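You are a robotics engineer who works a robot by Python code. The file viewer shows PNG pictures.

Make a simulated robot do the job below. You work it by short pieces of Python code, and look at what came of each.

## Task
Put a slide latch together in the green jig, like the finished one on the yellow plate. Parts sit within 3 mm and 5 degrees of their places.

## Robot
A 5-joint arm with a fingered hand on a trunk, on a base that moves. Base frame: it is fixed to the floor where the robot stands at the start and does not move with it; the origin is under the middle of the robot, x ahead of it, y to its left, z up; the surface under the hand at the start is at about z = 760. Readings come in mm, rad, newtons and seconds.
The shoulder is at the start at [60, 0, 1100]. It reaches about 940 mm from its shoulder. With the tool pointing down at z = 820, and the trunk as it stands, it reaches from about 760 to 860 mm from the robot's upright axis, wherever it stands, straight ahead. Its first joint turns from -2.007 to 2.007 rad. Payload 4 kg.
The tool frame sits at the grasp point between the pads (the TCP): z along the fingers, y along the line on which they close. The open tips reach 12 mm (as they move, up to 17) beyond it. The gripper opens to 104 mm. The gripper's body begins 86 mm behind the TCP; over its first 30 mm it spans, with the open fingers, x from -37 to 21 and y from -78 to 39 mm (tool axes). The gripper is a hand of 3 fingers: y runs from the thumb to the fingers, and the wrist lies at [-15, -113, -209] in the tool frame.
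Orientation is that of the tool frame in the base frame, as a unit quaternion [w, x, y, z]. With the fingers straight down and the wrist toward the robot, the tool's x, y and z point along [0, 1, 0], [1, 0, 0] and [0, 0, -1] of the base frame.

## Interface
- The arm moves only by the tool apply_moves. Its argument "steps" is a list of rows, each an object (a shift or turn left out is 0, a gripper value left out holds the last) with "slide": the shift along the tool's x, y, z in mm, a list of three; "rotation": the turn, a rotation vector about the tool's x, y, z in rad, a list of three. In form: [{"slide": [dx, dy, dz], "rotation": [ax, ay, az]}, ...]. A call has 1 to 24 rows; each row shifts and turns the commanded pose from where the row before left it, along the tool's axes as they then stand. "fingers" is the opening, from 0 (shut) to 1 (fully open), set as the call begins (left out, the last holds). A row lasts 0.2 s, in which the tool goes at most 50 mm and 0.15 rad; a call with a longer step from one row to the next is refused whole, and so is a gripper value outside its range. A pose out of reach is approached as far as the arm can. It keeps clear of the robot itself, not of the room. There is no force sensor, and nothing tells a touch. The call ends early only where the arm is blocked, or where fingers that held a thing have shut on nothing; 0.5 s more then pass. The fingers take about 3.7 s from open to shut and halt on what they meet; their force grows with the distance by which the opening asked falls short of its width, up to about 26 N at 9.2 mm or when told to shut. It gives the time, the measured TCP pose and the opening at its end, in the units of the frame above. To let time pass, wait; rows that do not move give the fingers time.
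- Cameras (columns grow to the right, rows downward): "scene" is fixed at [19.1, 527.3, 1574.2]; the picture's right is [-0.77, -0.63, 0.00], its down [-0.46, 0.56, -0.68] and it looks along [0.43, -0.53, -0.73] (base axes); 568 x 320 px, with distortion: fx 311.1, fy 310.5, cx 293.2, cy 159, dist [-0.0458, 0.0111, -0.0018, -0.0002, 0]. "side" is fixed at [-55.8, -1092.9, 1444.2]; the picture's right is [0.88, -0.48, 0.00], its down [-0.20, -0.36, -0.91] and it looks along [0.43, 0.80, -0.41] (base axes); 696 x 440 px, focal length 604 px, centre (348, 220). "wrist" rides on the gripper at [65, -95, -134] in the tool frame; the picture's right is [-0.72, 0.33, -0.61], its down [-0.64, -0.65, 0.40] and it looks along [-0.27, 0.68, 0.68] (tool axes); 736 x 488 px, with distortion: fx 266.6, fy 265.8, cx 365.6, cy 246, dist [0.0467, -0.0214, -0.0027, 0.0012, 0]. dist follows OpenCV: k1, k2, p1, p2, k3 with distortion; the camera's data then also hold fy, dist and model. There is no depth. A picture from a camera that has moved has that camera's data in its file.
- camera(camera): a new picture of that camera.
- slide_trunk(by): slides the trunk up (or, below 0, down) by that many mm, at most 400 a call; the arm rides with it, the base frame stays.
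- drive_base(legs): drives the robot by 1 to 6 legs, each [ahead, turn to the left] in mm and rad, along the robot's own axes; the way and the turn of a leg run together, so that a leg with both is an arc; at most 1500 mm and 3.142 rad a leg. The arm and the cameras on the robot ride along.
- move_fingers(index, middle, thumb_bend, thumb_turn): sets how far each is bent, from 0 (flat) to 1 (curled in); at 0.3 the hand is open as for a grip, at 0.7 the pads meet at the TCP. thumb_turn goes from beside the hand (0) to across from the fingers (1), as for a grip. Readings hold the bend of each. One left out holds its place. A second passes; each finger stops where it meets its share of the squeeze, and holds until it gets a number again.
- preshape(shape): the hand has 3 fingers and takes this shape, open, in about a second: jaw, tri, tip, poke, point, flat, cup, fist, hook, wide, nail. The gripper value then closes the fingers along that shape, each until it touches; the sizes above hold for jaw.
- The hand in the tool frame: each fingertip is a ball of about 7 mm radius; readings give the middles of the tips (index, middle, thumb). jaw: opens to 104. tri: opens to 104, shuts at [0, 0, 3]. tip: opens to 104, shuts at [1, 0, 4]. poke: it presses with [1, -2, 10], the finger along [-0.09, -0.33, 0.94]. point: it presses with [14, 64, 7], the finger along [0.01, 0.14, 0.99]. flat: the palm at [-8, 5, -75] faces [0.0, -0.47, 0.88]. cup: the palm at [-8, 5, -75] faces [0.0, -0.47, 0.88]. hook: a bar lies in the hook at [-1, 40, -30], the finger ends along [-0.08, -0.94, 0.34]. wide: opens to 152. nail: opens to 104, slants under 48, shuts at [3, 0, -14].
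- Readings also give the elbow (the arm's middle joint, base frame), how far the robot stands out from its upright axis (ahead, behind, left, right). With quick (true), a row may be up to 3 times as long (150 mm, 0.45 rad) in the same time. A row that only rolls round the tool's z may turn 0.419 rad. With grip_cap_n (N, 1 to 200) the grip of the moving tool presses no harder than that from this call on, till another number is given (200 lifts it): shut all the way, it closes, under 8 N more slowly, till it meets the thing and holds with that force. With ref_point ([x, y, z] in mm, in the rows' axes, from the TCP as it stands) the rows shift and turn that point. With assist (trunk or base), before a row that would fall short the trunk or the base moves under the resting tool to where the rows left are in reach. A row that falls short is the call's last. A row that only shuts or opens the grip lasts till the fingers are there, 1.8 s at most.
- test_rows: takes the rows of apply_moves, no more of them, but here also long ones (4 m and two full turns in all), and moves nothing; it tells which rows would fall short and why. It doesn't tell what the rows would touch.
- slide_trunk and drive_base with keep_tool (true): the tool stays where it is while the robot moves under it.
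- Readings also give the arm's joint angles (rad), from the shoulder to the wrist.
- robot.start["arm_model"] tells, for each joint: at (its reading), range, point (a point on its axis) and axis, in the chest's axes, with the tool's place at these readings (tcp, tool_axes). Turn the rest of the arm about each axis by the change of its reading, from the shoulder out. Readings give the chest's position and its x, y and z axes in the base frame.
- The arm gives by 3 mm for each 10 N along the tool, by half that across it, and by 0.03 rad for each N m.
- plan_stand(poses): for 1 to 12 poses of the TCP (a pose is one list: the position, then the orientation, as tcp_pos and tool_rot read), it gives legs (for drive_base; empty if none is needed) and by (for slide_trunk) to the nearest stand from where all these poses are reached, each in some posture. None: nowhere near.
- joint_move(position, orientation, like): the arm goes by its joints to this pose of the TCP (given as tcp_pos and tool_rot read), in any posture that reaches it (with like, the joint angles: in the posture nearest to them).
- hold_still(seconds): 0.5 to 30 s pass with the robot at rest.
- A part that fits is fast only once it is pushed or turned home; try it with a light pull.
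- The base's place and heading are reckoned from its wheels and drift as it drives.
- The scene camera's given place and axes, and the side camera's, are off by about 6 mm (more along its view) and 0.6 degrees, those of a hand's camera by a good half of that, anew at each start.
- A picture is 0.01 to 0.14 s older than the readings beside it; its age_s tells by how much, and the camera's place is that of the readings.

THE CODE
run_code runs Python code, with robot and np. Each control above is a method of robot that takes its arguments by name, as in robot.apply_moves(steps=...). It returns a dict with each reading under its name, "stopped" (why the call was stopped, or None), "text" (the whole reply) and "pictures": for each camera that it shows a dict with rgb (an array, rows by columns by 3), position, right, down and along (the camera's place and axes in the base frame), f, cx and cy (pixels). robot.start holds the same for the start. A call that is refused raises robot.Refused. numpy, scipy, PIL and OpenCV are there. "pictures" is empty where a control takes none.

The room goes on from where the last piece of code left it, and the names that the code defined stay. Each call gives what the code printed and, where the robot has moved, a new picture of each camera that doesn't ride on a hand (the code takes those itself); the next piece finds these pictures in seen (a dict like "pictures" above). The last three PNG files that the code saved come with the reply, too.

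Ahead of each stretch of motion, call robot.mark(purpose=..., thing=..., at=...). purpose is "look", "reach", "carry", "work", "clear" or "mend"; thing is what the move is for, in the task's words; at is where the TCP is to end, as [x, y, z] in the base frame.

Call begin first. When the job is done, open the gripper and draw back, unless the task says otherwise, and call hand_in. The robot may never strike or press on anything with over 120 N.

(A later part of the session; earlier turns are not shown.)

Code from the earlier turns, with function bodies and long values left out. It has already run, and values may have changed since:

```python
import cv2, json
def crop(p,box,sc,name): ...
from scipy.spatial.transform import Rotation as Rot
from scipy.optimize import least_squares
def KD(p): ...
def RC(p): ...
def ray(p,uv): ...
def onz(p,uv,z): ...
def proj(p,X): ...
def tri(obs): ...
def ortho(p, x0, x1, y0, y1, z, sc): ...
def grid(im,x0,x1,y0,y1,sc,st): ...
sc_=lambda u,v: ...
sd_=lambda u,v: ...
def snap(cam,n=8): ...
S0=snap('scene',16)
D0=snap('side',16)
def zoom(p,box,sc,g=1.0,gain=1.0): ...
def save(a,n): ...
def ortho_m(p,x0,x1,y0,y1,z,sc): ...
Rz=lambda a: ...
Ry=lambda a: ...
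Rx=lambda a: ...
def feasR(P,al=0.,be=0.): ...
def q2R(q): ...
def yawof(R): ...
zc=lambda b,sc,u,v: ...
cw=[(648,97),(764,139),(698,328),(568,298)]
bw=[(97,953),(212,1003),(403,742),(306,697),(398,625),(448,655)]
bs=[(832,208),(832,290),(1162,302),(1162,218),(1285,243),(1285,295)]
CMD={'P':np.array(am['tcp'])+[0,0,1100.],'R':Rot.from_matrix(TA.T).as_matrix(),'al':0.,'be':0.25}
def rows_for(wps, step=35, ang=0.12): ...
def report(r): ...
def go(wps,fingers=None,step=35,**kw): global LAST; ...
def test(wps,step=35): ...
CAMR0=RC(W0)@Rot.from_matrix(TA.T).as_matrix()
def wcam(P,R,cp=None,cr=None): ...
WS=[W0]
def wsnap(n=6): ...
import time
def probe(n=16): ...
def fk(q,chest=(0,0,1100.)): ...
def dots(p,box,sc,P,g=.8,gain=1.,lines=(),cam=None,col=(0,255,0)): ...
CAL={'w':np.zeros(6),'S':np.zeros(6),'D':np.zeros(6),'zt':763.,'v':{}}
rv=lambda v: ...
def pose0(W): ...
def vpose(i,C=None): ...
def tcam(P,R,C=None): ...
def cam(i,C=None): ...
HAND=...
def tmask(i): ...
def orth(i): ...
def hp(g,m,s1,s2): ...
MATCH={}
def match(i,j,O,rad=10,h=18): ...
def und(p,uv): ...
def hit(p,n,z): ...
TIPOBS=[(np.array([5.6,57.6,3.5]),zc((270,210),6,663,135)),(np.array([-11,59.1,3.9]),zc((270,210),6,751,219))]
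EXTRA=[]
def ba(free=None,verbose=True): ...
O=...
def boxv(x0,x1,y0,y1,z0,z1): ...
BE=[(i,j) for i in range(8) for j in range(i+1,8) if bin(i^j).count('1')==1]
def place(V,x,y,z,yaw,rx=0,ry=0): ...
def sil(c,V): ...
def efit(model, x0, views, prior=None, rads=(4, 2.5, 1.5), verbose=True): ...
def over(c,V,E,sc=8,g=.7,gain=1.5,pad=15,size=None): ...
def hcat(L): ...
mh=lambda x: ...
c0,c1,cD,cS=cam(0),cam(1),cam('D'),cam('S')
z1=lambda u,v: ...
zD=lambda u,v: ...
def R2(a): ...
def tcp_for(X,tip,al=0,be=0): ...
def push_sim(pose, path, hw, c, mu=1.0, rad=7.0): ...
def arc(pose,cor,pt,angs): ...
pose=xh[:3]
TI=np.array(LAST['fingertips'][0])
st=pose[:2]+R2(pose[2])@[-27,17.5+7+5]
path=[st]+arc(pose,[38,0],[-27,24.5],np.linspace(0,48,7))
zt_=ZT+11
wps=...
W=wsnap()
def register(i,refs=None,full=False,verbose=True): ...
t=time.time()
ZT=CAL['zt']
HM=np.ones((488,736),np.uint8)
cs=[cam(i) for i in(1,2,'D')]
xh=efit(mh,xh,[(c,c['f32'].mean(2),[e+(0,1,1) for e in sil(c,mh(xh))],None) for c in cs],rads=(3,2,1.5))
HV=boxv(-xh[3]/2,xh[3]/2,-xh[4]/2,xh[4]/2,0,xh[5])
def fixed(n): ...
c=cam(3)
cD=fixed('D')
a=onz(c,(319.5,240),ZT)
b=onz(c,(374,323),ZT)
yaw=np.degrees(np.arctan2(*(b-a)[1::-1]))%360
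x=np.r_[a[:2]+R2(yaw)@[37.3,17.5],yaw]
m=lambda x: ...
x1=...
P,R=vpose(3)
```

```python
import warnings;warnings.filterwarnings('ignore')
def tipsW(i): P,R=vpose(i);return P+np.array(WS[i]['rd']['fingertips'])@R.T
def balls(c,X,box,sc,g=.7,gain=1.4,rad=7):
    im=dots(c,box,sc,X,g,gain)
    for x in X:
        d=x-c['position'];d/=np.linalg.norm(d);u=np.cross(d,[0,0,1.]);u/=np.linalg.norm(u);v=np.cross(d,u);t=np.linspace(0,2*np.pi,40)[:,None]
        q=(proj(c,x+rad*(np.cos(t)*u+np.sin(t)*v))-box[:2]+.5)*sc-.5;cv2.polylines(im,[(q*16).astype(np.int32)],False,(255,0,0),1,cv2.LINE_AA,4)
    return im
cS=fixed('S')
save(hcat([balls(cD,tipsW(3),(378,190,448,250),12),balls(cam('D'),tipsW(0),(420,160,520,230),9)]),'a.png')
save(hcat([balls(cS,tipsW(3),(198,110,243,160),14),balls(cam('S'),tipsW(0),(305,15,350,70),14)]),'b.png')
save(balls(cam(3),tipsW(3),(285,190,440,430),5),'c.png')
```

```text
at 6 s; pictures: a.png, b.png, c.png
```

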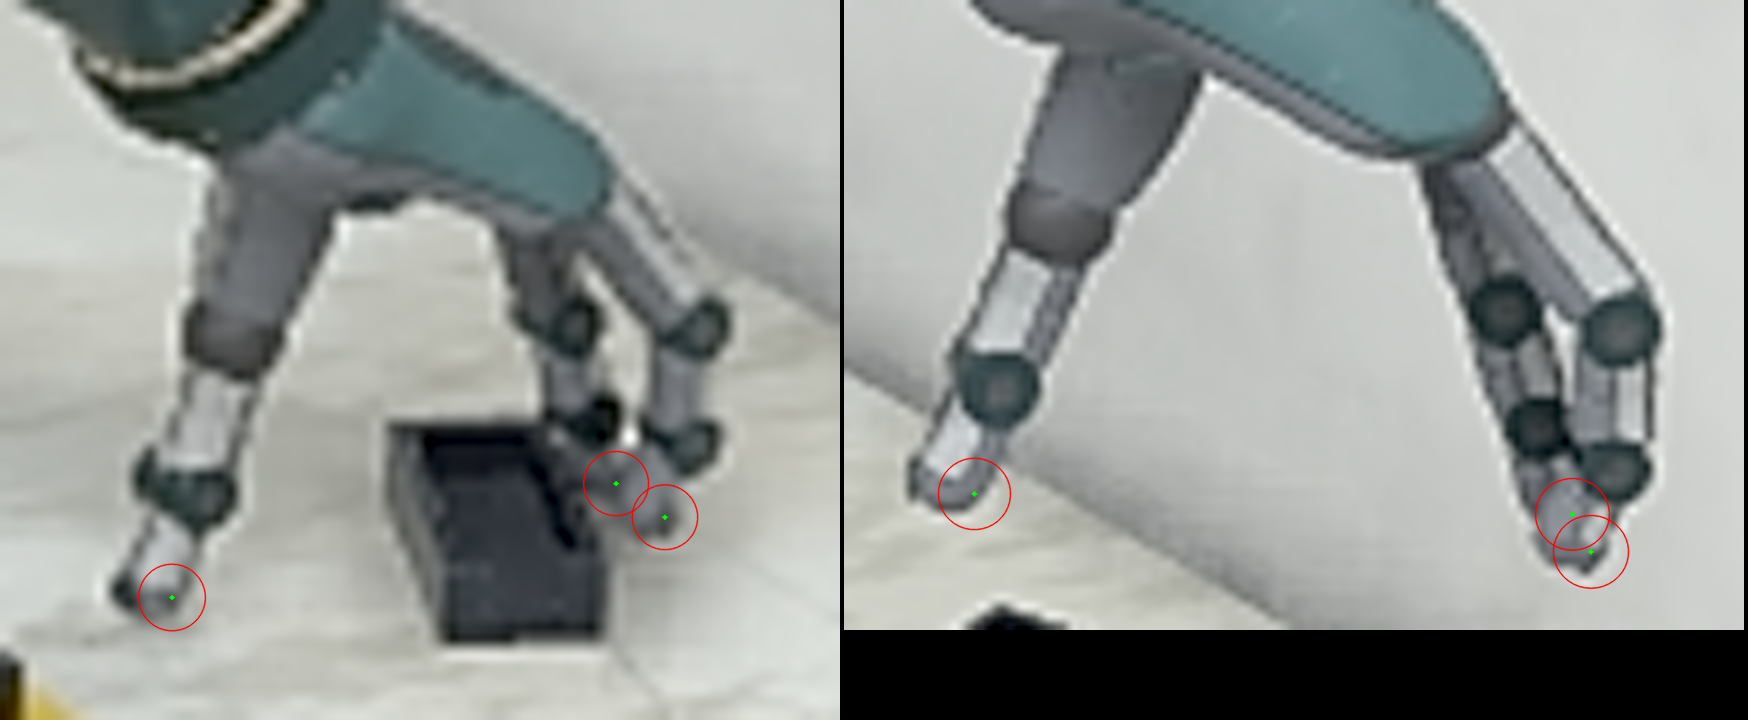

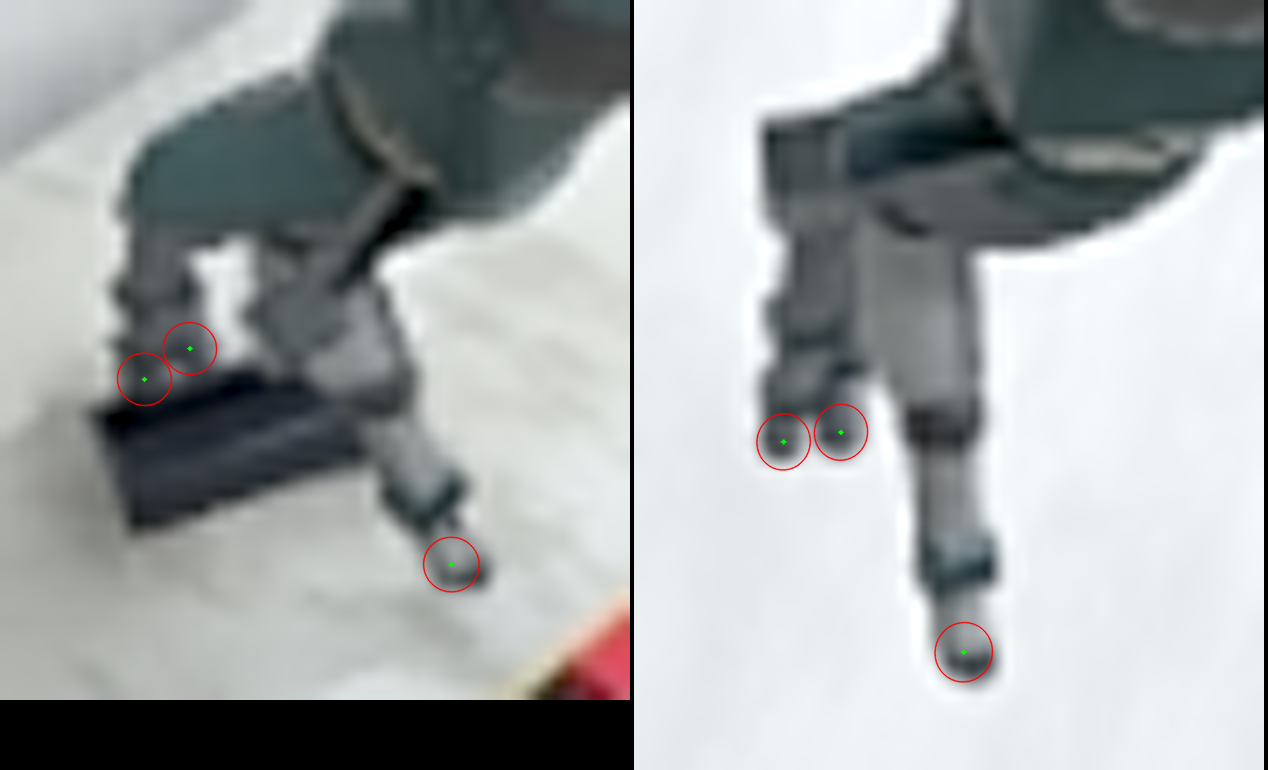

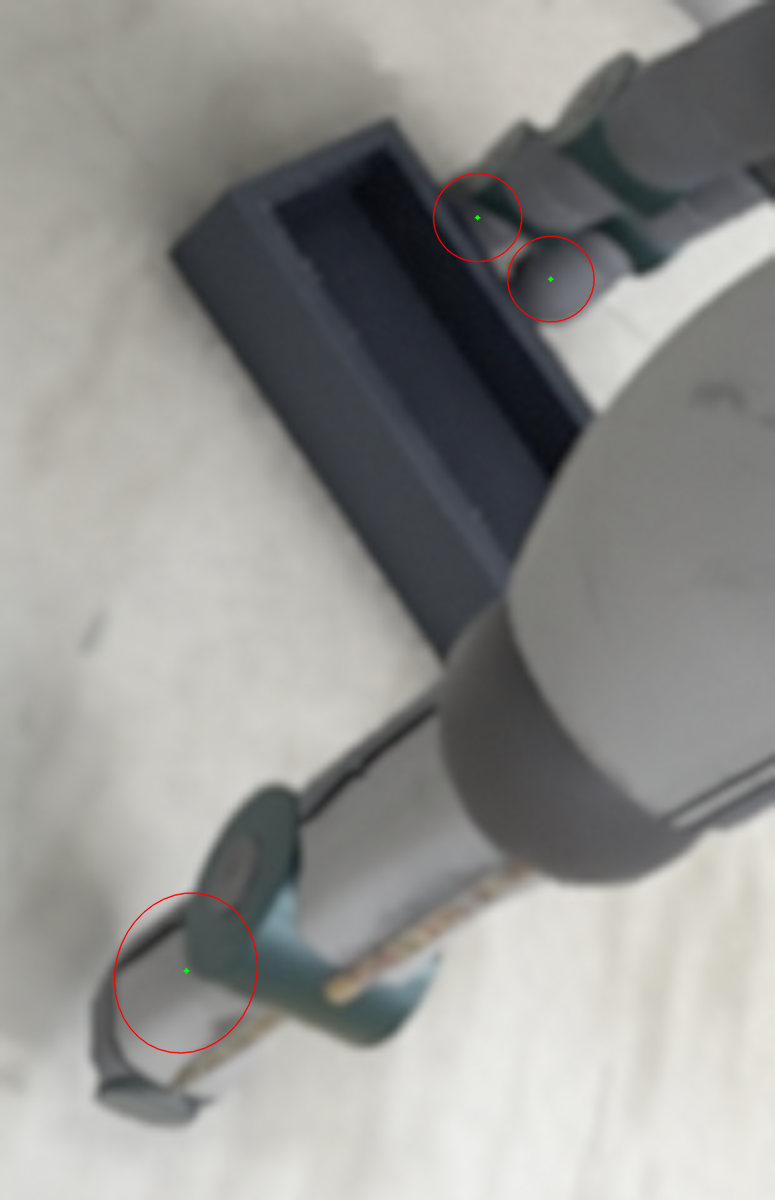

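```python
T0=np.array([[5.6,57.6,3.5],[-11,59.1,3.9],[0,-58.4,2.3]])
FIXOBS=[('D',0,0,zc((420,160),9,1550-844,503),1.),('D',0,1,zc((420,160),9,1574-844,538),.7),('D',0,2,zc((420,160),9,951-844,480),.7),
('D',3,1,zc((378,190),12,648,503),.7),('D',3,2,zc((378,190),12,152,583),.7),
('S',3,2,zc((198,110),14,453,559),.5),('S',0,0,zc((305,15),14,782-634,437),.5),('S',0,1,zc((305,15),14,839-634,428),.5),('S',0,2,zc((305,15),14,965-634,651),.5)]
def ex1(C):
    r=[]
    for n,i,k,uv,sg in FIXOBS:
        P,R=vpose(i,C);r.append((proj(cam(n,C),P+R@T0[k])[0]-uv)/sg)
    return np.concatenate(r)
EXTRA[:]=[ex1]
import inspect
def ba(free=None,verbose=True):
    vs=list(range(len(WS))) if free is None else free; glob=free is None
    def un(x):
        C={k:(dict(v) if k=='v' else v) for k,v in CAL.items()};o=0
        if glob: C.update(w=x[:6],S=x[6:12],D=x[12:18],zt=x[18]);o=19
        for k,i in enumerate(vs):C['v'][i]=x[o+6*k:o+6*k+6]
        return C
    ms={k:v for k,v in MATCH.items() if glob or k[0] in vs or k[1] in vs}
    def f(x,det=False):
        C=un(x);cs={i:cam(i,C) for i in set(sum(ms.keys(),()))};r=[];dd={}
        for c in cs.values():c['M']=np.array([c['right'],c['down'],c['along']])
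        def ht(p,n,z):
            d=n@p['M'];return p['position']+d*((z-p['position'][2])/d[:,2])[:,None]
        for (i,j),(a,b,L) in ms.items():
            d=(ht(cs[i],a,C['zt'])-ht(cs[j],b,C['zt']))[:,:2];e=np.einsum('nij,nj->ni',L,d);n=np.linalg.norm(e,axis=1,keepdims=True)+1e-9
            r.append((e*np.sqrt(4*np.log1p(n*n/4))/n).ravel())
            if det:dd[i,j]=(len(a),round(float(np.median(np.linalg.norm(d,axis=1))),2))
        for i in vs:r.append(C['v'][i]/[.7,.7,.5,2,2,2])
        if glob:
            r+=[CAMR0@C['w'][:3]/[3,3,7],C['w'][3:]/6,RC(S0)@C['S'][:3]/[6,6,12],C['S'][3:]/10,RC(D0)@C['D'][:3]/[6,6,12],C['D'][3:]/10];c0=tcam(np.zeros(3),np.eye(3),C)
            for X,uv,sg in TIPOBS:r.append((proj(c0,X)[0]-uv)/sg)
            for fn in EXTRA:r.append(fn(C))
        return dd if det else np.concatenate(r)
    x0=np.concatenate(([CAL['w'],CAL['S'],CAL['D'],[CAL['zt']]] if glob else [])+[CAL['v'].get(i,np.zeros(6)) for i in vs])
    so=least_squares(f,x0,max_nfev=12,ftol=1e-5);CAL.update(un(so.x))
    sd=np.sqrt(np.diag(np.linalg.inv(so.jac.T@so.jac)))
    if verbose:
        print({k:v for k,v in f(so.x,True).items() if vs[-1] in k})
        if glob: print('w',CAL['w'],sd[:6],'\nS',CAL['S'],'D',CAL['D'],'zt',CAL['zt'],sd[18],'tips',[proj(tcam(np.zeros(3),np.eye(3)),X)[0]-uv for X,uv,sg in TIPOBS])
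        for i in vs[-5:]:
            P,R=vpose(i);print(i,'dev',CAL['v'][i],'vs cmd',P-WS[i]['cmd']['P'],Rot.from_matrix(WS[i]['cmd']['R'].T@R).as_rotvec()*1000)
TIPOBS=[(T0[0],zc((270,210),6,663,135),.8),(T0[1],zc((270,210),6,751,219),.8),(T0[2],zc((285,190),5,163,1035),2.)]
ba();print(ex1(CAL))
ZT=CAL['zt']
for k in list(O):O[k]=orth(k)
cs=[cam(i) for i in(1,2,'D')]
xh[:2]+=[4,-2]
xh=efit(mh,xh,[(c,c['f32'].mean(2),[e+(0,1,1) for e in sil(c,mh(xh))],None) for c in cs],rads=(4,2,1.5))
HV=boxv(-xh[3]/2,xh[3]/2,-xh[4]/2,xh[4]/2,0,xh[5])
c=cam(3);cD=fixed('D');x=x1+[4,-2,0]
x1=efit(m,x,[(c,c['f32'].mean(2),[e+(0,1,1) for e in sil(c,m(x))],HM),(cD,cD['f32'].mean(2),[e+(0,1,1) for e in sil(cD,m(x))],None)],rads=(3,2))
P,R=vpose(3);print('index tip in part frame',R2(-x1[2])@((P+R@TI)[:2]-x1[:2]),(P+R@TI)[2]-ZT)
save(hcat([balls(cD,tipsW(3),(378,190,448,250),12),balls(cam(3),tipsW(3),(285,190,440,430),4)]),'a.png')
```

```text
{('S', 3): (23, 0.39), ('D', 3): (18, 0.67), (1, 3): (63, 0.09), (2, 3): (46, 0.08)}
w [-2.62  3.65  7.65  2.37  3.59 -3.92] [0.44 0.53 0.52 1.47 1.22 1.48] 
S [ 3.42 -2.9  -5.63  8.45 -1.7  -5.71] D [-2.97  0.07  0.29  0.91 -0.92  1.47] zt 760.1534800374093 0.6332317721704565 tips [array([-0.39,  1.39]), array([-0.05, -0.07]), array([ 2.  , -5.95])]
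0 dev [ 0.36  0.75 -0.28  1.48  0.76 -0.67] vs cmd [0.7  0.6  0.06] [1.45 1.61 0.23]
1 dev [-0.37 -0.74  0.11 -0.69  0.13  1.06] vs cmd [1.03 1.06 0.26] [-2.47  1.07  0.52]
2 dev [ 0.35  0.44  0.23 -0.75 -0.64 -0.25] vs cmd [-0.93 -0.27  0.74] [-1.   -1.42 -1.08]
3 dev [-0.32 -0.46 -0.04 -0.36  0.24 -0.3 ] vs cmd [-0.74 -0.59 -0.44] [-0.99  0.06  1.24]
[ 0.02 -0.76 -0.88 -0.74  0.49 -0.57 -0.38  0.15  0.04  0.17  0.48  0.83  0.38  0.29  0.44  0.21  0.14 -0.2 ]
fit [800.17  27.2  201.89  74.91  34.99  19.31] sd [0.07 0.03 0.06 0.11 0.07 0.13] n 334 rms px 0.16
fit [774.33  60.97 245.47] sd [0.04 0.04 0.11] n 135 rms px 0.15
index tip in part frame [-18.12  25.37] 14.356786472850217
at 6 s; pictures: a.png
```

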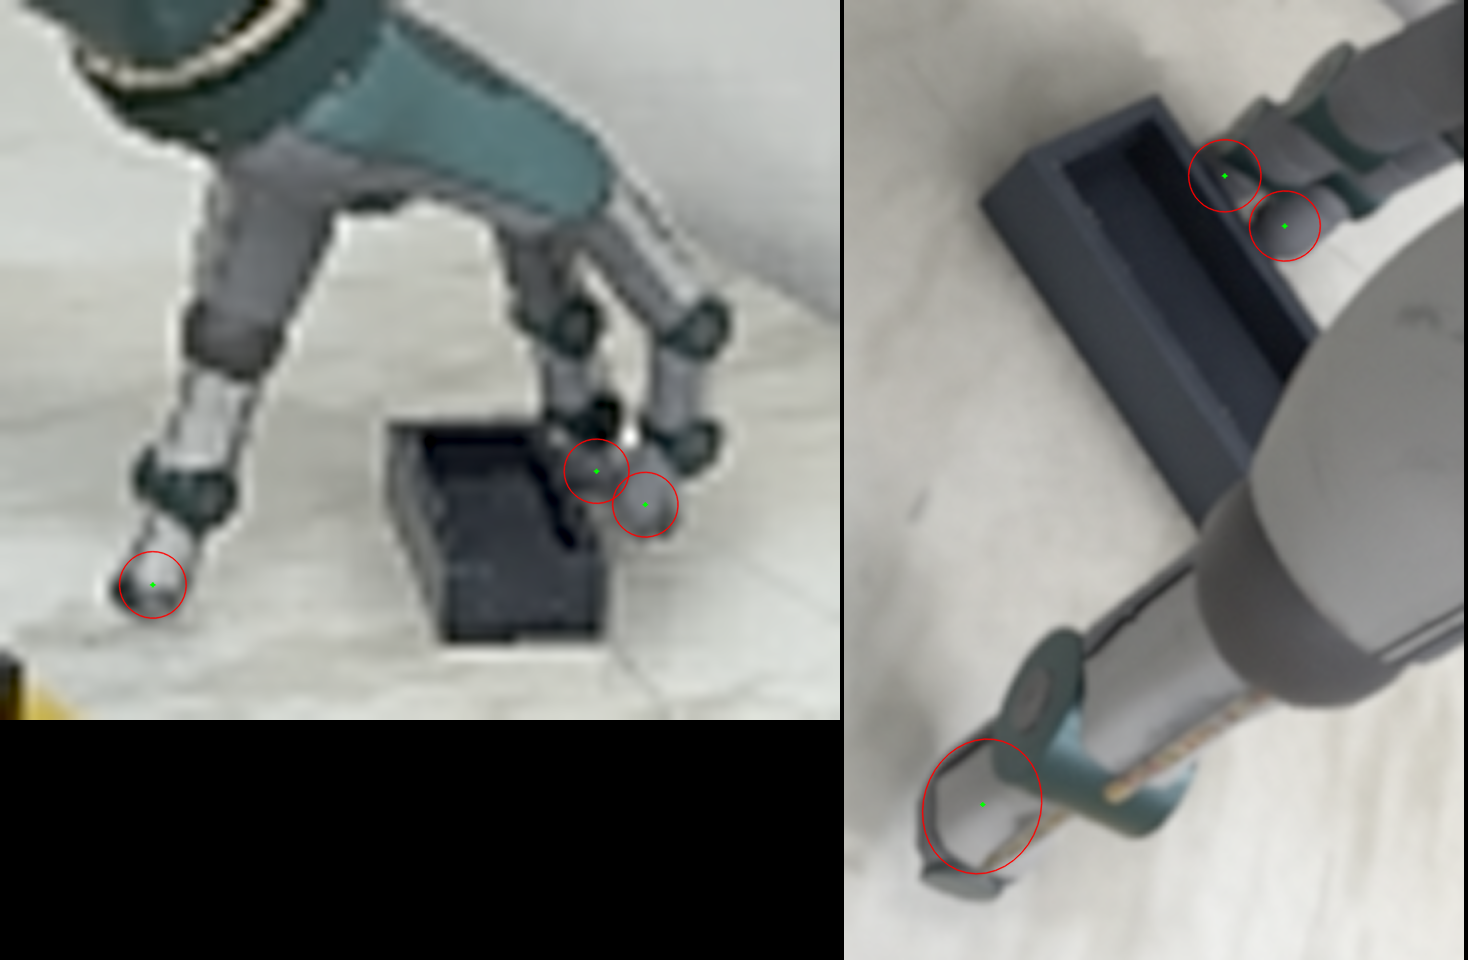

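```python
cS0,cD0=cam('S'),cam('D')
SCR=np.array([tri([(cS0,zc((258,167),12,a[0]-720,a[1]-480)),(cD0,zc((270,248),12,b[0],b[1]-480))])[0] for a,b in [((1133,527),(615,793)),((1297,627),(337,868)),((1035,892),(96,612)),((864,781),(365,545))]])
JIG=SCR.mean(0);d=SCR[0]+SCR[1]-SCR[2]-SCR[3];JY=np.degrees(np.arctan2(d[1],d[0]))%360;REL=JY-yawof(feasR(JIG));print(JIG,JY,REL)
from scipy.optimize import brentq
cc=brentq(lambda c:push_sim(xh[:3],path,17.5,c,rad=7.7)[0][2]-x1[2],20,50);print(cc,push_sim(xh[:3],path,17.5,cc,rad=7.7))
def plan_push(pose,q,hw,c,sgn,tilt=15,short=0,rad=7.7,ds=1.,maxturn=200):
    pose=np.array(pose,float);q=np.array(q,float);pts=[q.copy()];a0=pose[2]
    for n in range(400):
        rem=((yawof(feasR([*pose[:2],0]))+REL-pose[2])*sgn+90)%360-90
        if rem<=short or abs(pose[2]-a0)>=maxturn:break
        l=R2(-pose[2])@(q-pose[:2]);sg=np.sign(l[1]);k=np.array([-sg*hw,l[0]]);F=np.array([np.sign(l[0])*np.tan(np.radians(tilt)),-sg]);v=F+k*(k@F)/c**2
        w=k@F/c**2; v=v+w*np.array([-sg*rad,0])*0
        qn=q+R2(pose[2])@v/np.linalg.norm(v)*ds;pose,l=push_sim(pose,[q,qn],hw,c,rad=rad);q=qn;pts.append(q.copy())
    return np.array(pts),pose,R2(-pose[2])@(q-pose[:2])
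q0=(P+R@TI)[:2];pts,pe,l=plan_push(x1,q0,17.5,cc,1,tilt=15,short=1,rad=7.87,ds=.5);print(len(pts),pts[-1],pe,l)
idx=np.linspace(0,len(pts)-1,6).round().astype(int)[1:]
wps=[(tcp_for([*pts[i],ZT+13.5],TI,0,3.5),0,3.5,12) for i in idx];print(wps[-1])
robot.mark(purpose='work',thing='latch housing (turn it on the table to the heading of the jig)',at=wps[-1][0].round().tolist())
r=go(wps)
W=wsnap();register(4)
def fit_flat(V,x,i,side=True,z=None,rads=(4,2.5,1.5),chan=lambda a:a.mean(2),mask=None):
    z=ZT if z is None else z;m=lambda x:place(V,x[0],x[1],z,x[2]);cs=[cam(i)]+([fixed('D')] if side else [])
    x=efit(m,x,[(c,chan(c['f32']),[e+(0,1,1) for e in sil(c,m(x))],(HM if mask is None else mask) if k==0 else None) for k,c in enumerate(cs)],rads=rads)
    save(hcat([over(k,m(x),BE,size=700) for k in cs]),'a.png');print('turn left to do',(yawof(feasR([*x[:2],0]))+REL-x[2]+180)%360-180)
    print('tips in part frame',[np.r_[R2(-x[2])@(t[:2]-x[:2]),t[2]-z] for t in tipsW(i)]);return x
x2=fit_flat(HV,pe,4)
```

```text
[430.42  51.52 768.02] 270.4999810654319 264.8888963732397
36.354446113714815 (array([775.38,  61.92, 245.47]), array([-17.84,  24.97]))
71 [776.93  87.51] [751.25  73.12 268.81] [-14.92  25.37]
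(array([719.41,  80.94, 776.81]), 0, 3.5, 12)
t 7.9 cmd [719.41  80.94 776.81] meas [719.4  80.7 776.8] d [-0.01 -0.24 -0.01] drot mrad [0.92 2.55 2.09] gap 104.0 tips [[6.4, 59.4, 3.2], [-11.0, 59.1, 3.9], [0.0, -58.4, 2.3]] bend [0.3, 0.3, 0.3, 0.97] stop None chest [0.8, 0.6, 1100.0]
wrist view 4
{('S', 4): (31, 0.35), ('D', 4): (24, 0.55), (1, 4): (55, 0.16), (2, 4): (38, 0.18), (3, 4): (80, 0.23)}
4 dev [ 0.03 -0.27 -0.08 -0.78  0.24  0.26] vs cmd [ 0.22 -0.2   0.15] [-2.08  1.63  2.3 ]
fit [751.53  73.23 269.9 ] sd [0.06 0.15 0.18] n 121 rms px 0.26
turn left to do -0.20894507303250975
tips in part frame [array([-14.79,  27.41,  14.12]), array([ 2.53, 27.33, 12.33]), array([ -6.86, -90.3 ,  14.39])]
at 8 s; pictures: scene, side, a.png
```

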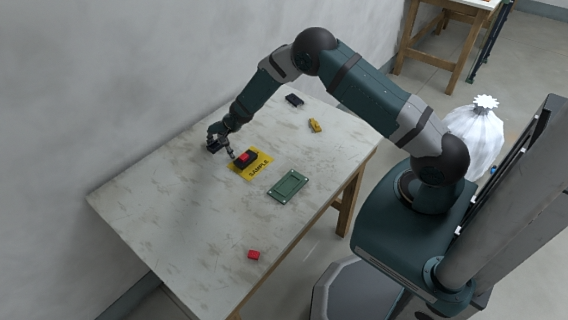

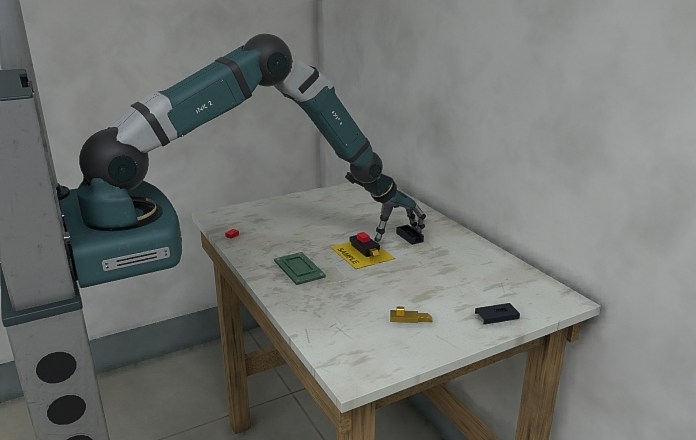

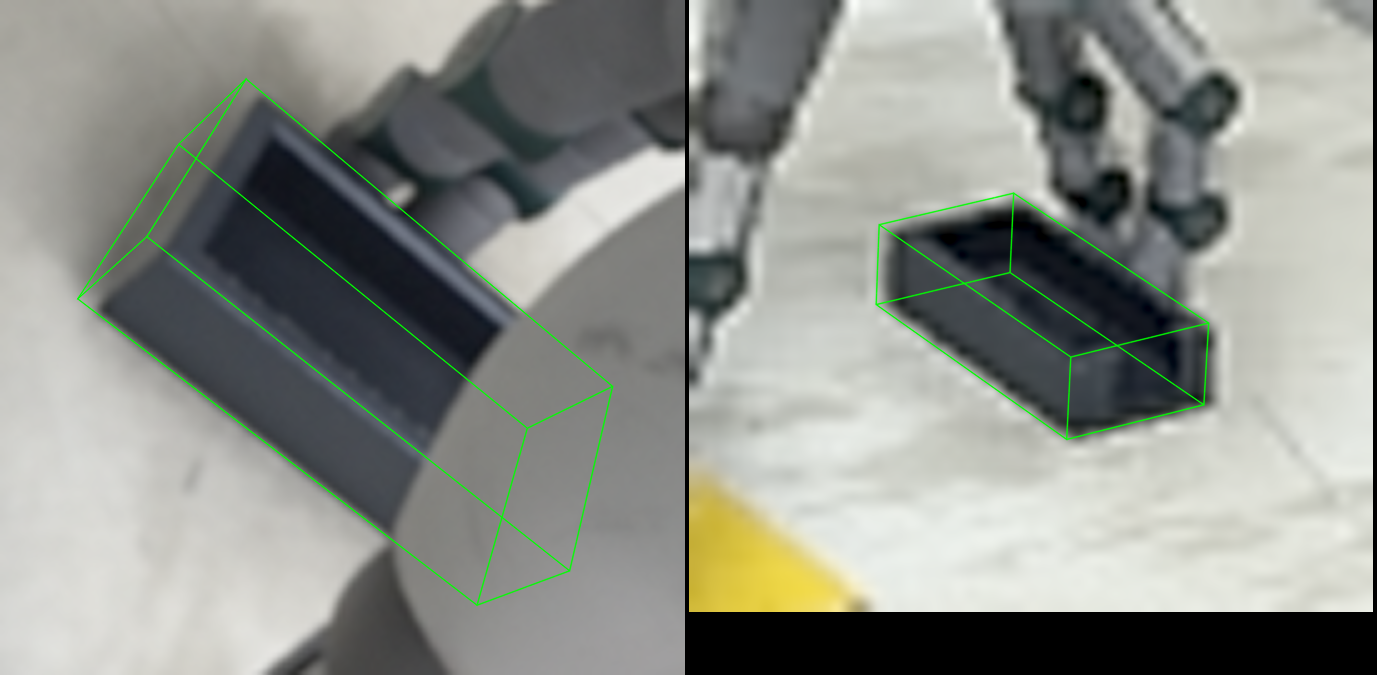

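```python
register(4,full=True);ZT=CAL['zt']
x2=fit_flat(HV,x2+[0,-3.5,0],4)
```

```text
{('S', 4): (31, 0.34), ('D', 4): (24, 0.49), (1, 4): (55, 0.13), (2, 4): (38, 0.13), (3, 4): (80, 0.17)}
w [-2.64  3.68  7.61  2.49  3.8  -4.02] [0.43 0.52 0.51 1.35 1.11 1.37] 
S [ 3.36 -3.09 -5.65  8.51 -1.54 -5.64] D [-2.81  0.19  0.18  0.89 -0.84  1.54] zt 760.174104044652 0.6039231042676093 tips [array([-0.4,  1.4]), array([-0.06, -0.06]), array([ 1.97, -5.93])]
0 dev [ 0.37  0.79 -0.31  1.39  0.63 -0.86] vs cmd [0.71 0.64 0.03] [1.36 1.48 0.04]
1 dev [-0.39 -0.7   0.11 -0.69  0.03  0.94] vs cmd [1.02 1.11 0.27] [-2.47  0.97  0.4 ]
2 dev [ 0.31  0.51  0.23 -0.81 -0.77 -0.35] vs cmd [-0.97 -0.2   0.74] [-1.05 -1.55 -1.18]
3 dev [-0.28 -0.41  0.01  0.22  0.35 -0.23] vs cmd [-0.71 -0.54 -0.39] [-0.42  0.17  1.31]
4 dev [ 0.01 -0.2  -0.03 -0.41  0.26  0.35] vs cmd [ 0.21 -0.12  0.2 ] [-1.72  1.65  2.38]
fit [751.46  69.94 269.74] sd [0.07 0.1  0.17] n 97 rms px 0.19
turn left to do -0.31350273752570956
tips in part frame [array([-18.23,  27.4 ,  14.13]), array([-0.91, 27.37, 12.34]), array([ -9.97, -90.29,  14.44])]
at 8 s; pictures: a.png
```

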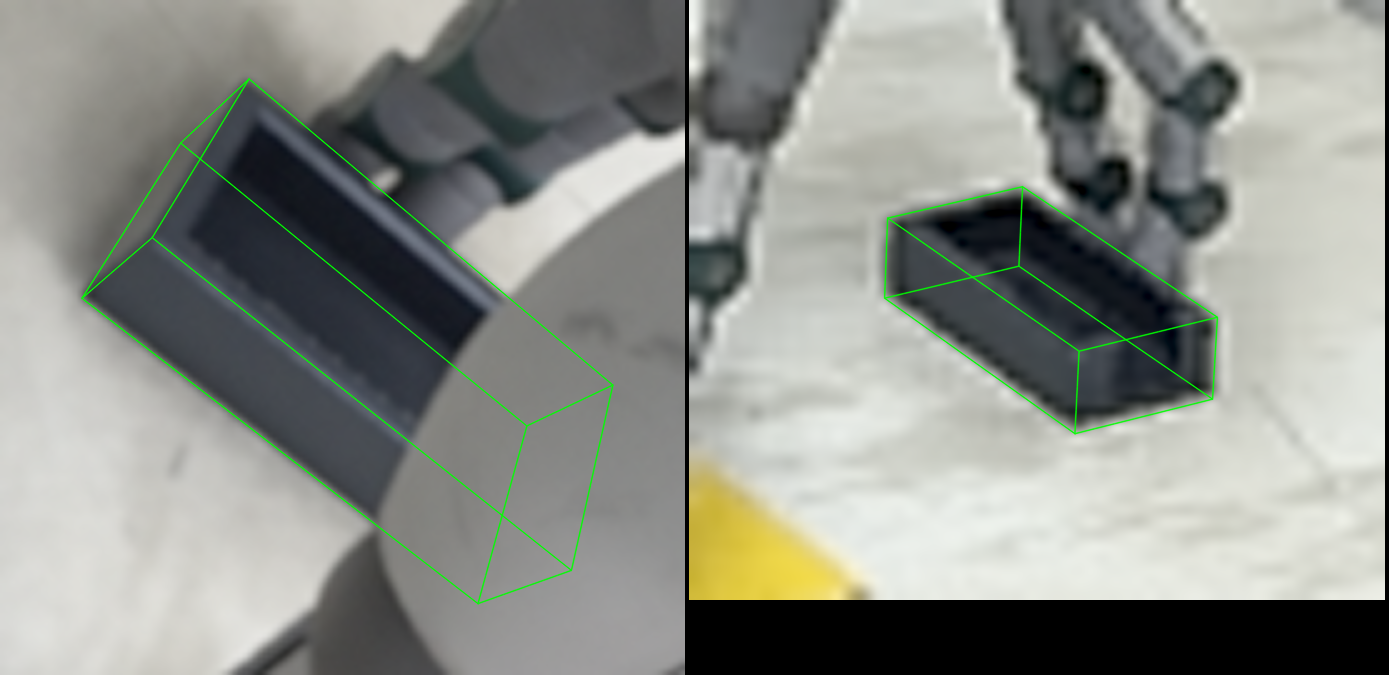

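```python
G=np.r_[x2[:2]+R2(x2[2])@[-2,0],ZT+22.5]
robot.mark(purpose='reach',thing='latch housing',at=G.round().tolist())
r=go([(G,0,3.5,18)])
r=go([(G,),(G,)],fingers=0.0,grip_cap_n=15)
W=wsnap();save(zoom(W,(200,150,520,400),4,.7,1.3),'b.png');print(r['text'])
```

```text
t 8.7 cmd [751.47  71.94 782.67] meas [752.1  71.1 781.6] d [ 0.63 -0.84 -1.07] drot mrad [2.89 1.12 1.9 ] gap 104.0 tips [[6.8, 58.1, 3.0], [-11.0, 59.1, 3.9], [0.0, -58.4, 2.3]] bend [0.3, 0.3, 0.3, 0.97] stop None chest [0.7, 0.5, 1100.0]
t 12.0 cmd [751.47  71.94 782.67] meas [752.3  71.1 782.1] d [ 0.83 -0.84 -0.57] drot mrad [ 1.47 -0.29  1.85] gap 30.9 tips [[5.6, 20.1, 4.1], [-11.4, 20.5, 4.1], [0.1, -25.2, 2.4]] bend [0.6, 0.59, 0.56, 1.0] stop None chest [0.7, 0.6, 1100.0]
wrist view 5
t: 12.0
tcp_pos: [752.3, 71.1, 782.1]
tool_rot: [-0.022, 0.709, 0.705, 0.021]
finger_gap: 30.9
shape: jaw
bend: [0.6, 0.59, 0.56, 1.0]
fingertips: [[5.6, 20.1, 4.1], [-11.4, 20.5, 4.1], [0.1, -25.2, 2.4]]
joint angles: [-0.077, 1.073, 0.0, 1.337, 0.0, 0.084, 0.101]
elbow: [375.4, 22.0, 1227.7]
joints allow a turn about the tool's z of: [0.0, 0.0]
trunk travel left (down, up): [-613.0, 377.0]
robot x, y, heading: [3.1, -2.4, -0.003]
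stands out: [812.0, 286.0, 326.0, 326.0]
chest position: [0.7, 0.6, 1100.0]
chest axes: [[1.0, 0.0, -0.0001], [0.0, 1.0, -0.0001], [0.0001, 0.0001, 1.0]]
at 12 s; pictures: scene, side, b.png
```

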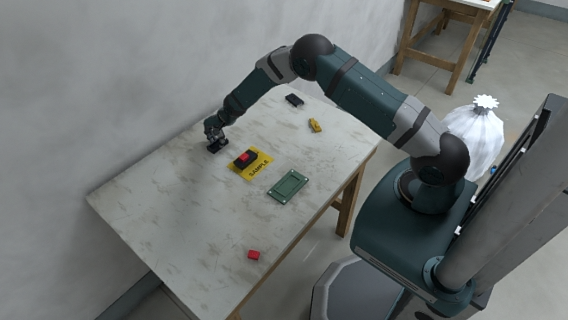

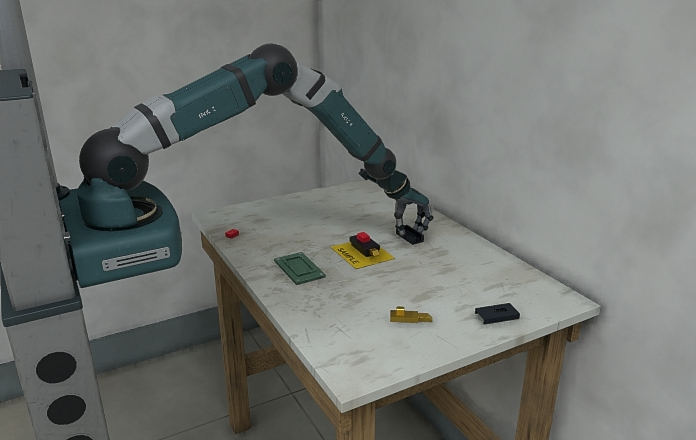

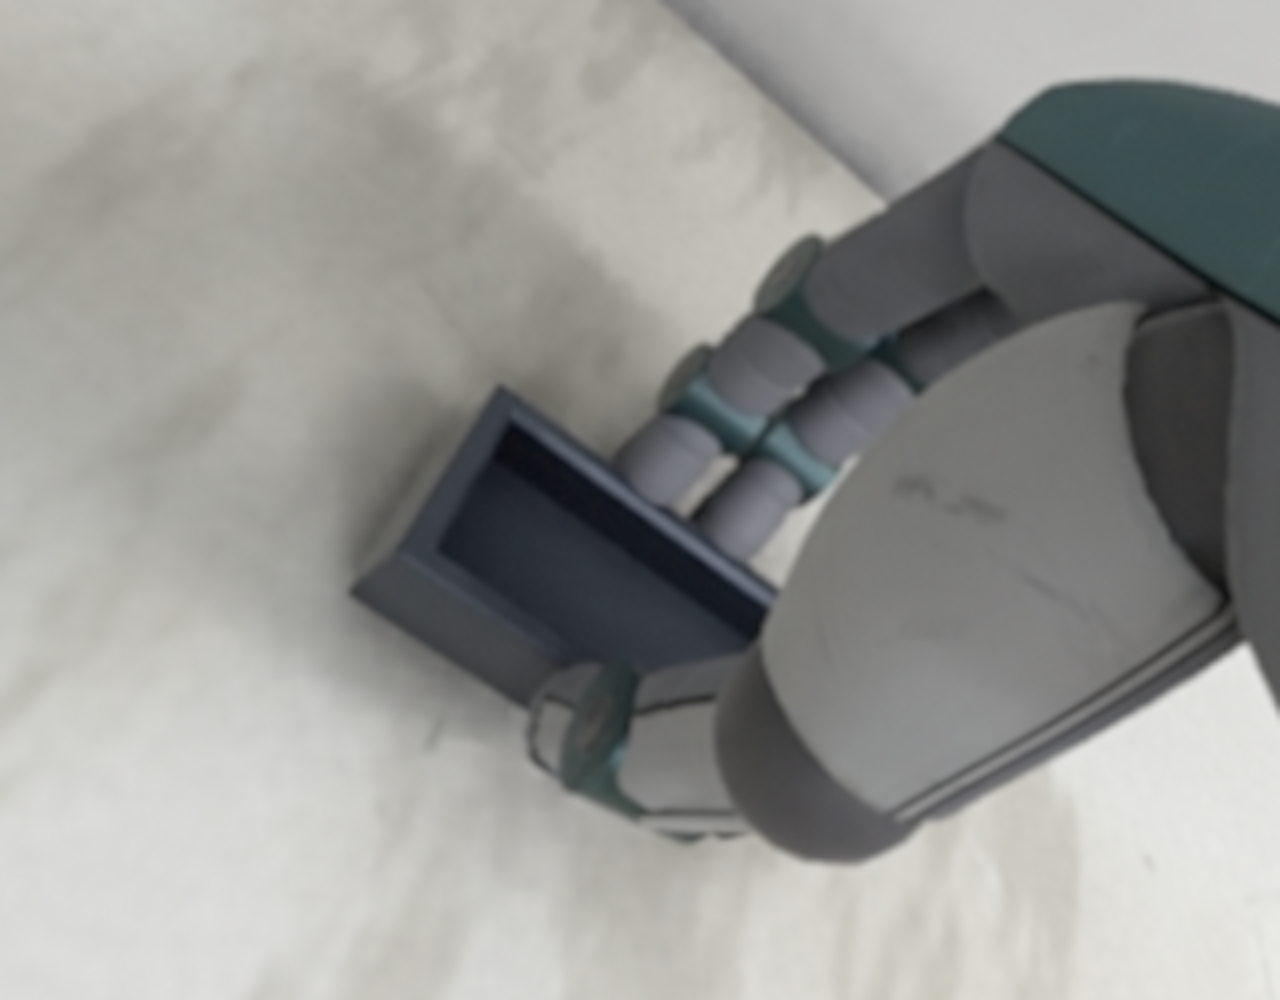

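```python
register(5)
HM2=np.ones((488,736),np.uint8)
HAND2=np.array([(349,267),(362,242),(388,215),(400,205),(455,160),(560,172),(736,195),(736,488),(630,488),(560,400),(500,330),(420,372),(365,365),(335,350),(326,333),(335,312),(386,308),(392,296)],np.int32);cv2.fillPoly(HM2,[HAND2],0)
x3=fit_flat(HV,x2+[-1.5,0,0],5,mask=HM2)
G=np.r_[x3[:2]+R2(x3[2])@[-2,0.5],ZT+16.5]
robot.mark(purpose='mend',thing='latch housing',at=G.round().tolist())
r=go([(CMD['P'],)],fingers=0.42)
r=go([(G,)])
r=go([(G,)],fingers=0.0,grip_cap_n=12)
W=wsnap();save(zoom(W,(200,150,520,400),4,.7,1.3),'b.png')
```

```text
{('S', 5): (22, 0.53), ('D', 5): (16, 0.79), (0, 5): (5, 0.11), (1, 5): (58, 0.12), (2, 5): (41, 0.13), (3, 5): (87, 0.17), (4, 5): (82, 0.09)}
5 dev [-0.34 -0.35  0.08 -0.79 -0.22 -0.36] vs cmd [ 1.25 -0.47 -0.12] [ 0.05 -0.23  0.94]
fit [751.2   67.43 271.1 ] sd [0.08 0.05 0.18] n 123 rms px 0.26
turn left to do -1.8785338866701977
tips in part frame [array([-9.36, 21.83, 18.62]), array([ 7.61, 21.82, 17.59]), array([ -4.85, -23.59,  19.99])]
t 13.0 cmd [751.47  71.94 782.67] meas [753.4  70.7 782.1] d [ 1.93 -1.24 -0.57] drot mrad [ 1.47 -0.29  1.85] gap 44.0 tips [[5.6, 29.9, 3.8], [-10.7, 29.1, 4.0], [-1.6, -30.8, 3.1]] bend [0.53, 0.53, 0.55, 1.0] stop None chest [0.7, 0.6, 1100.0]
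t 13.6 cmd [751.66  69.44 776.67] meas [753.  70. 776.] d [ 1.34  0.56 -0.67] drot mrad [ 1.69 -0.29 -1.74] gap 44.1 tips [[5.6, 29.9, 3.8], [-10.7, 29.1, 4.0], [-1.0, -29.4, 2.7]] bend [0.53, 0.53, 0.54, 1.0] stop None chest [0.7, 0.6, 1100.0]
t 15.3 cmd [751.66  69.44 776.67] meas [753.   69.9 776.3] d [ 1.34  0.46 -0.37] drot mrad [ 0.28 -1.7  -1.79] gap 29.1 tips [[6.5, 20.9, 3.9], [-11.0, 20.7, 4.0], [0.2, -25.0, 3.3]] bend [0.59, 0.59, 0.58, 1.0] stop None chest [0.6, 0.6, 1100.0]
wrist view 6
at 15 s; pictures: scene, side, a.png, b.png
```

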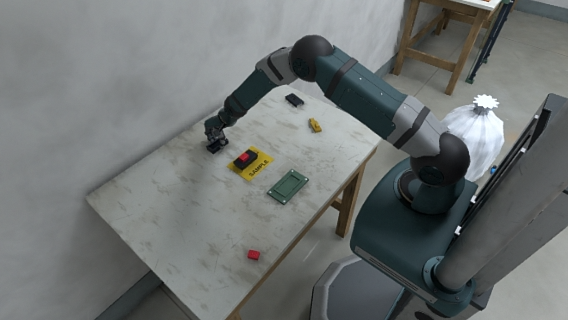

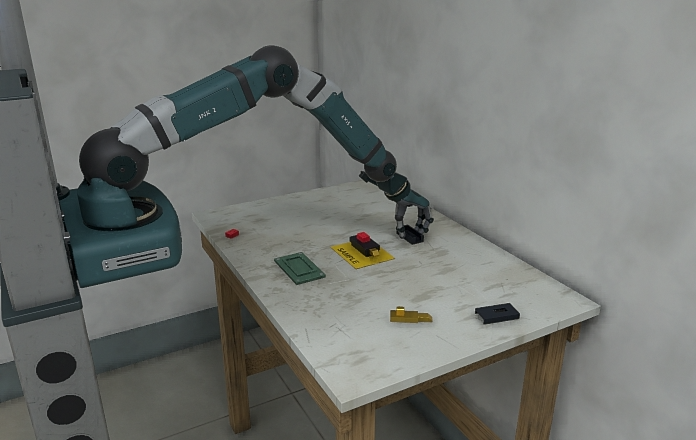

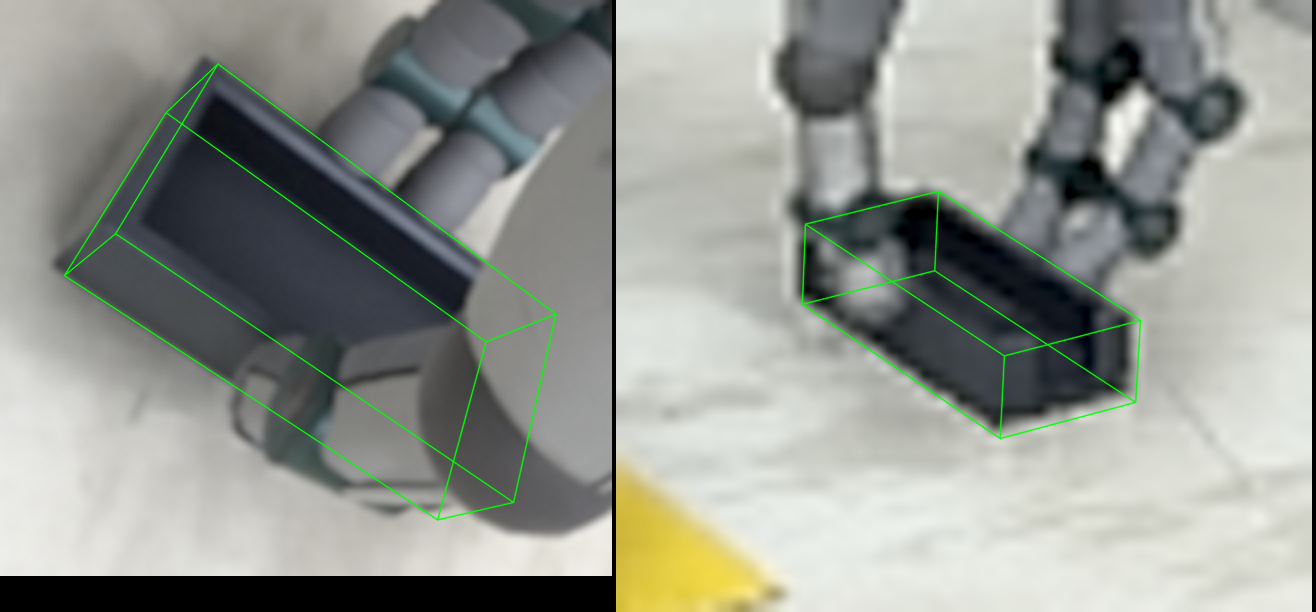

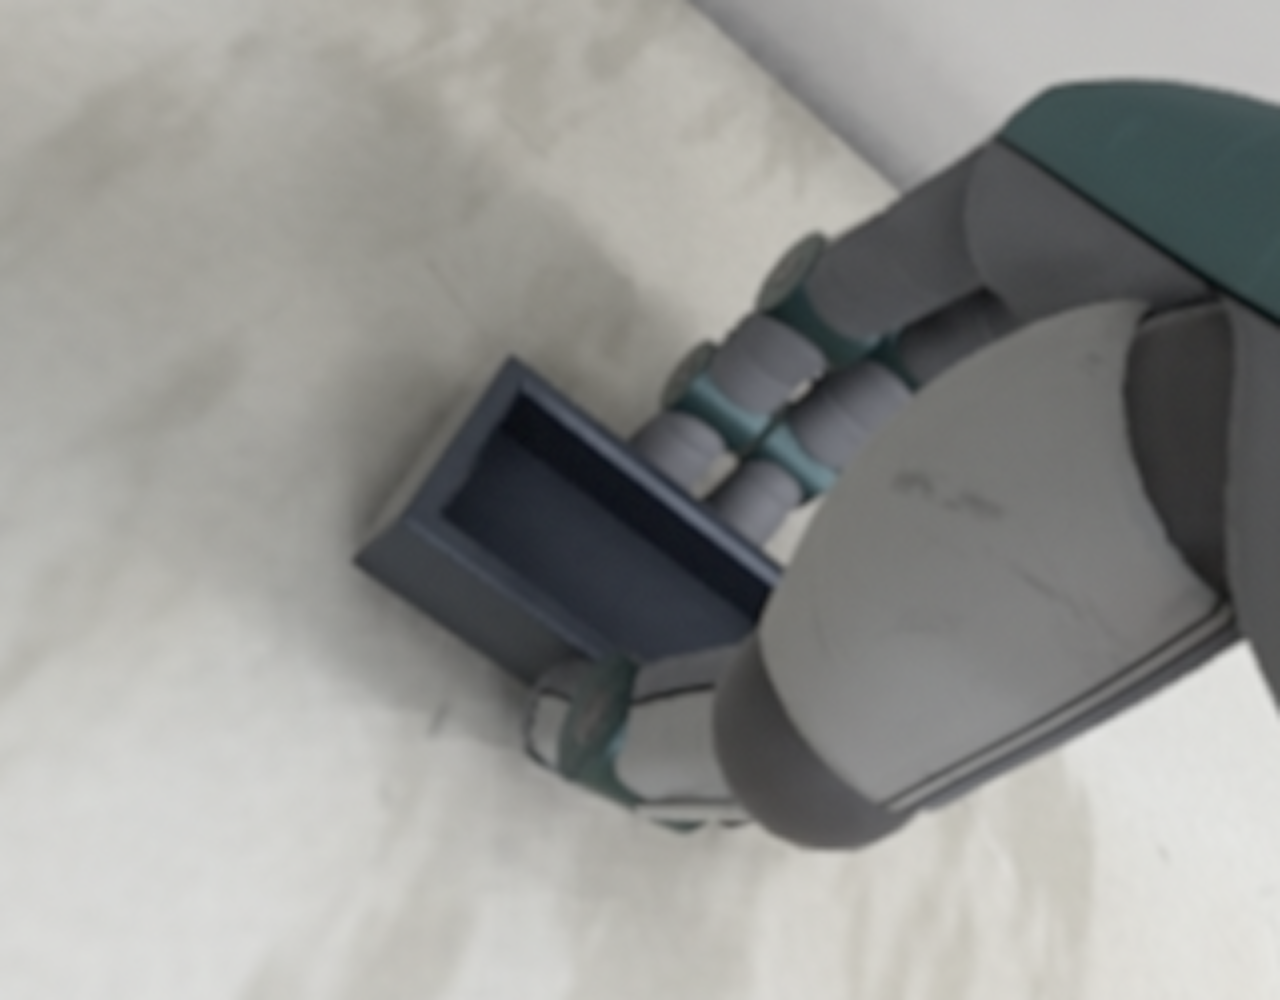

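```python
register(6)
c=cam(6);cD=fixed('D')
# vertices: idx = 4*ix+2*iy+iz ; x0 = rear, y0 = near (robot) side
m6=lambda x:place(HV,x[0],x[1],x[2],x[3],x[4],x[5])
EH=[(0,4,0,.45),(0,2,0,.6),(1,3),(3,7,0,.8),(0,1)]
x=[751,70,ZT,270.5,0,0]
lg=lambda c:np.log(c['f32'].mean(2)+15)*100
ED=[e+(0,1,1) for e in sil(cD,m6(x)) if set(e) in({4,6},{6,7})]
x4=efit(m6,x,[(c,c['f32'],EH,HM2),(cD,cD['f32'].mean(2),ED,None)],prior=[5,5,.1,5,.1,.1],rads=(2.5,2,1.5))
x4b=efit(m6,x4,[(c,c['f32'],EH,HM2),(cD,cD['f32'].mean(2),ED,None)],prior=[5,5,2,5,3,3],rads=(2,1.5))
save(hcat([over(k,m6(x4),BE,size=800) for k in(c,cD)]),'a.png')
print('turn left to do',(yawof(feasR([*x4[:2],0]))+REL-x4[3]+180)%360-180)
cS0,cD0=cam('S'),cam('D')
save(np.vstack([grid(ortho(k,380,480,-30,130,770,6),380,480,-30,130,6,10) for k in(cS0,cD0)]),'b.png')
```

```text
{('S', 6): (21, 0.38), ('D', 6): (15, 0.67), (1, 6): (57, 0.16), (2, 6): (41, 0.18), (3, 6): (88, 0.17), (4, 6): (80, 0.08), (5, 6): (98, 0.06)}
6 dev [-0.63 -0.47  0.5  -0.37  0.14 -0.05] vs cmd [ 0.94 -0.    0.52] [-0.17 -1.5  -1.78]
fit [751.75  70.55 760.2  269.45  -0.    -0.01] sd [0.07 0.04 0.09 0.11 0.1  0.09] n 131 rms px 0.13
fit [751.38  70.58 760.52 269.36  -1.16  -0.05] sd [0.26 0.07 0.24 0.13 0.88 0.18] n 131 rms px 0.12
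turn left to do 0.026260553621511917
at 15 s; pictures: a.png, b.png
```

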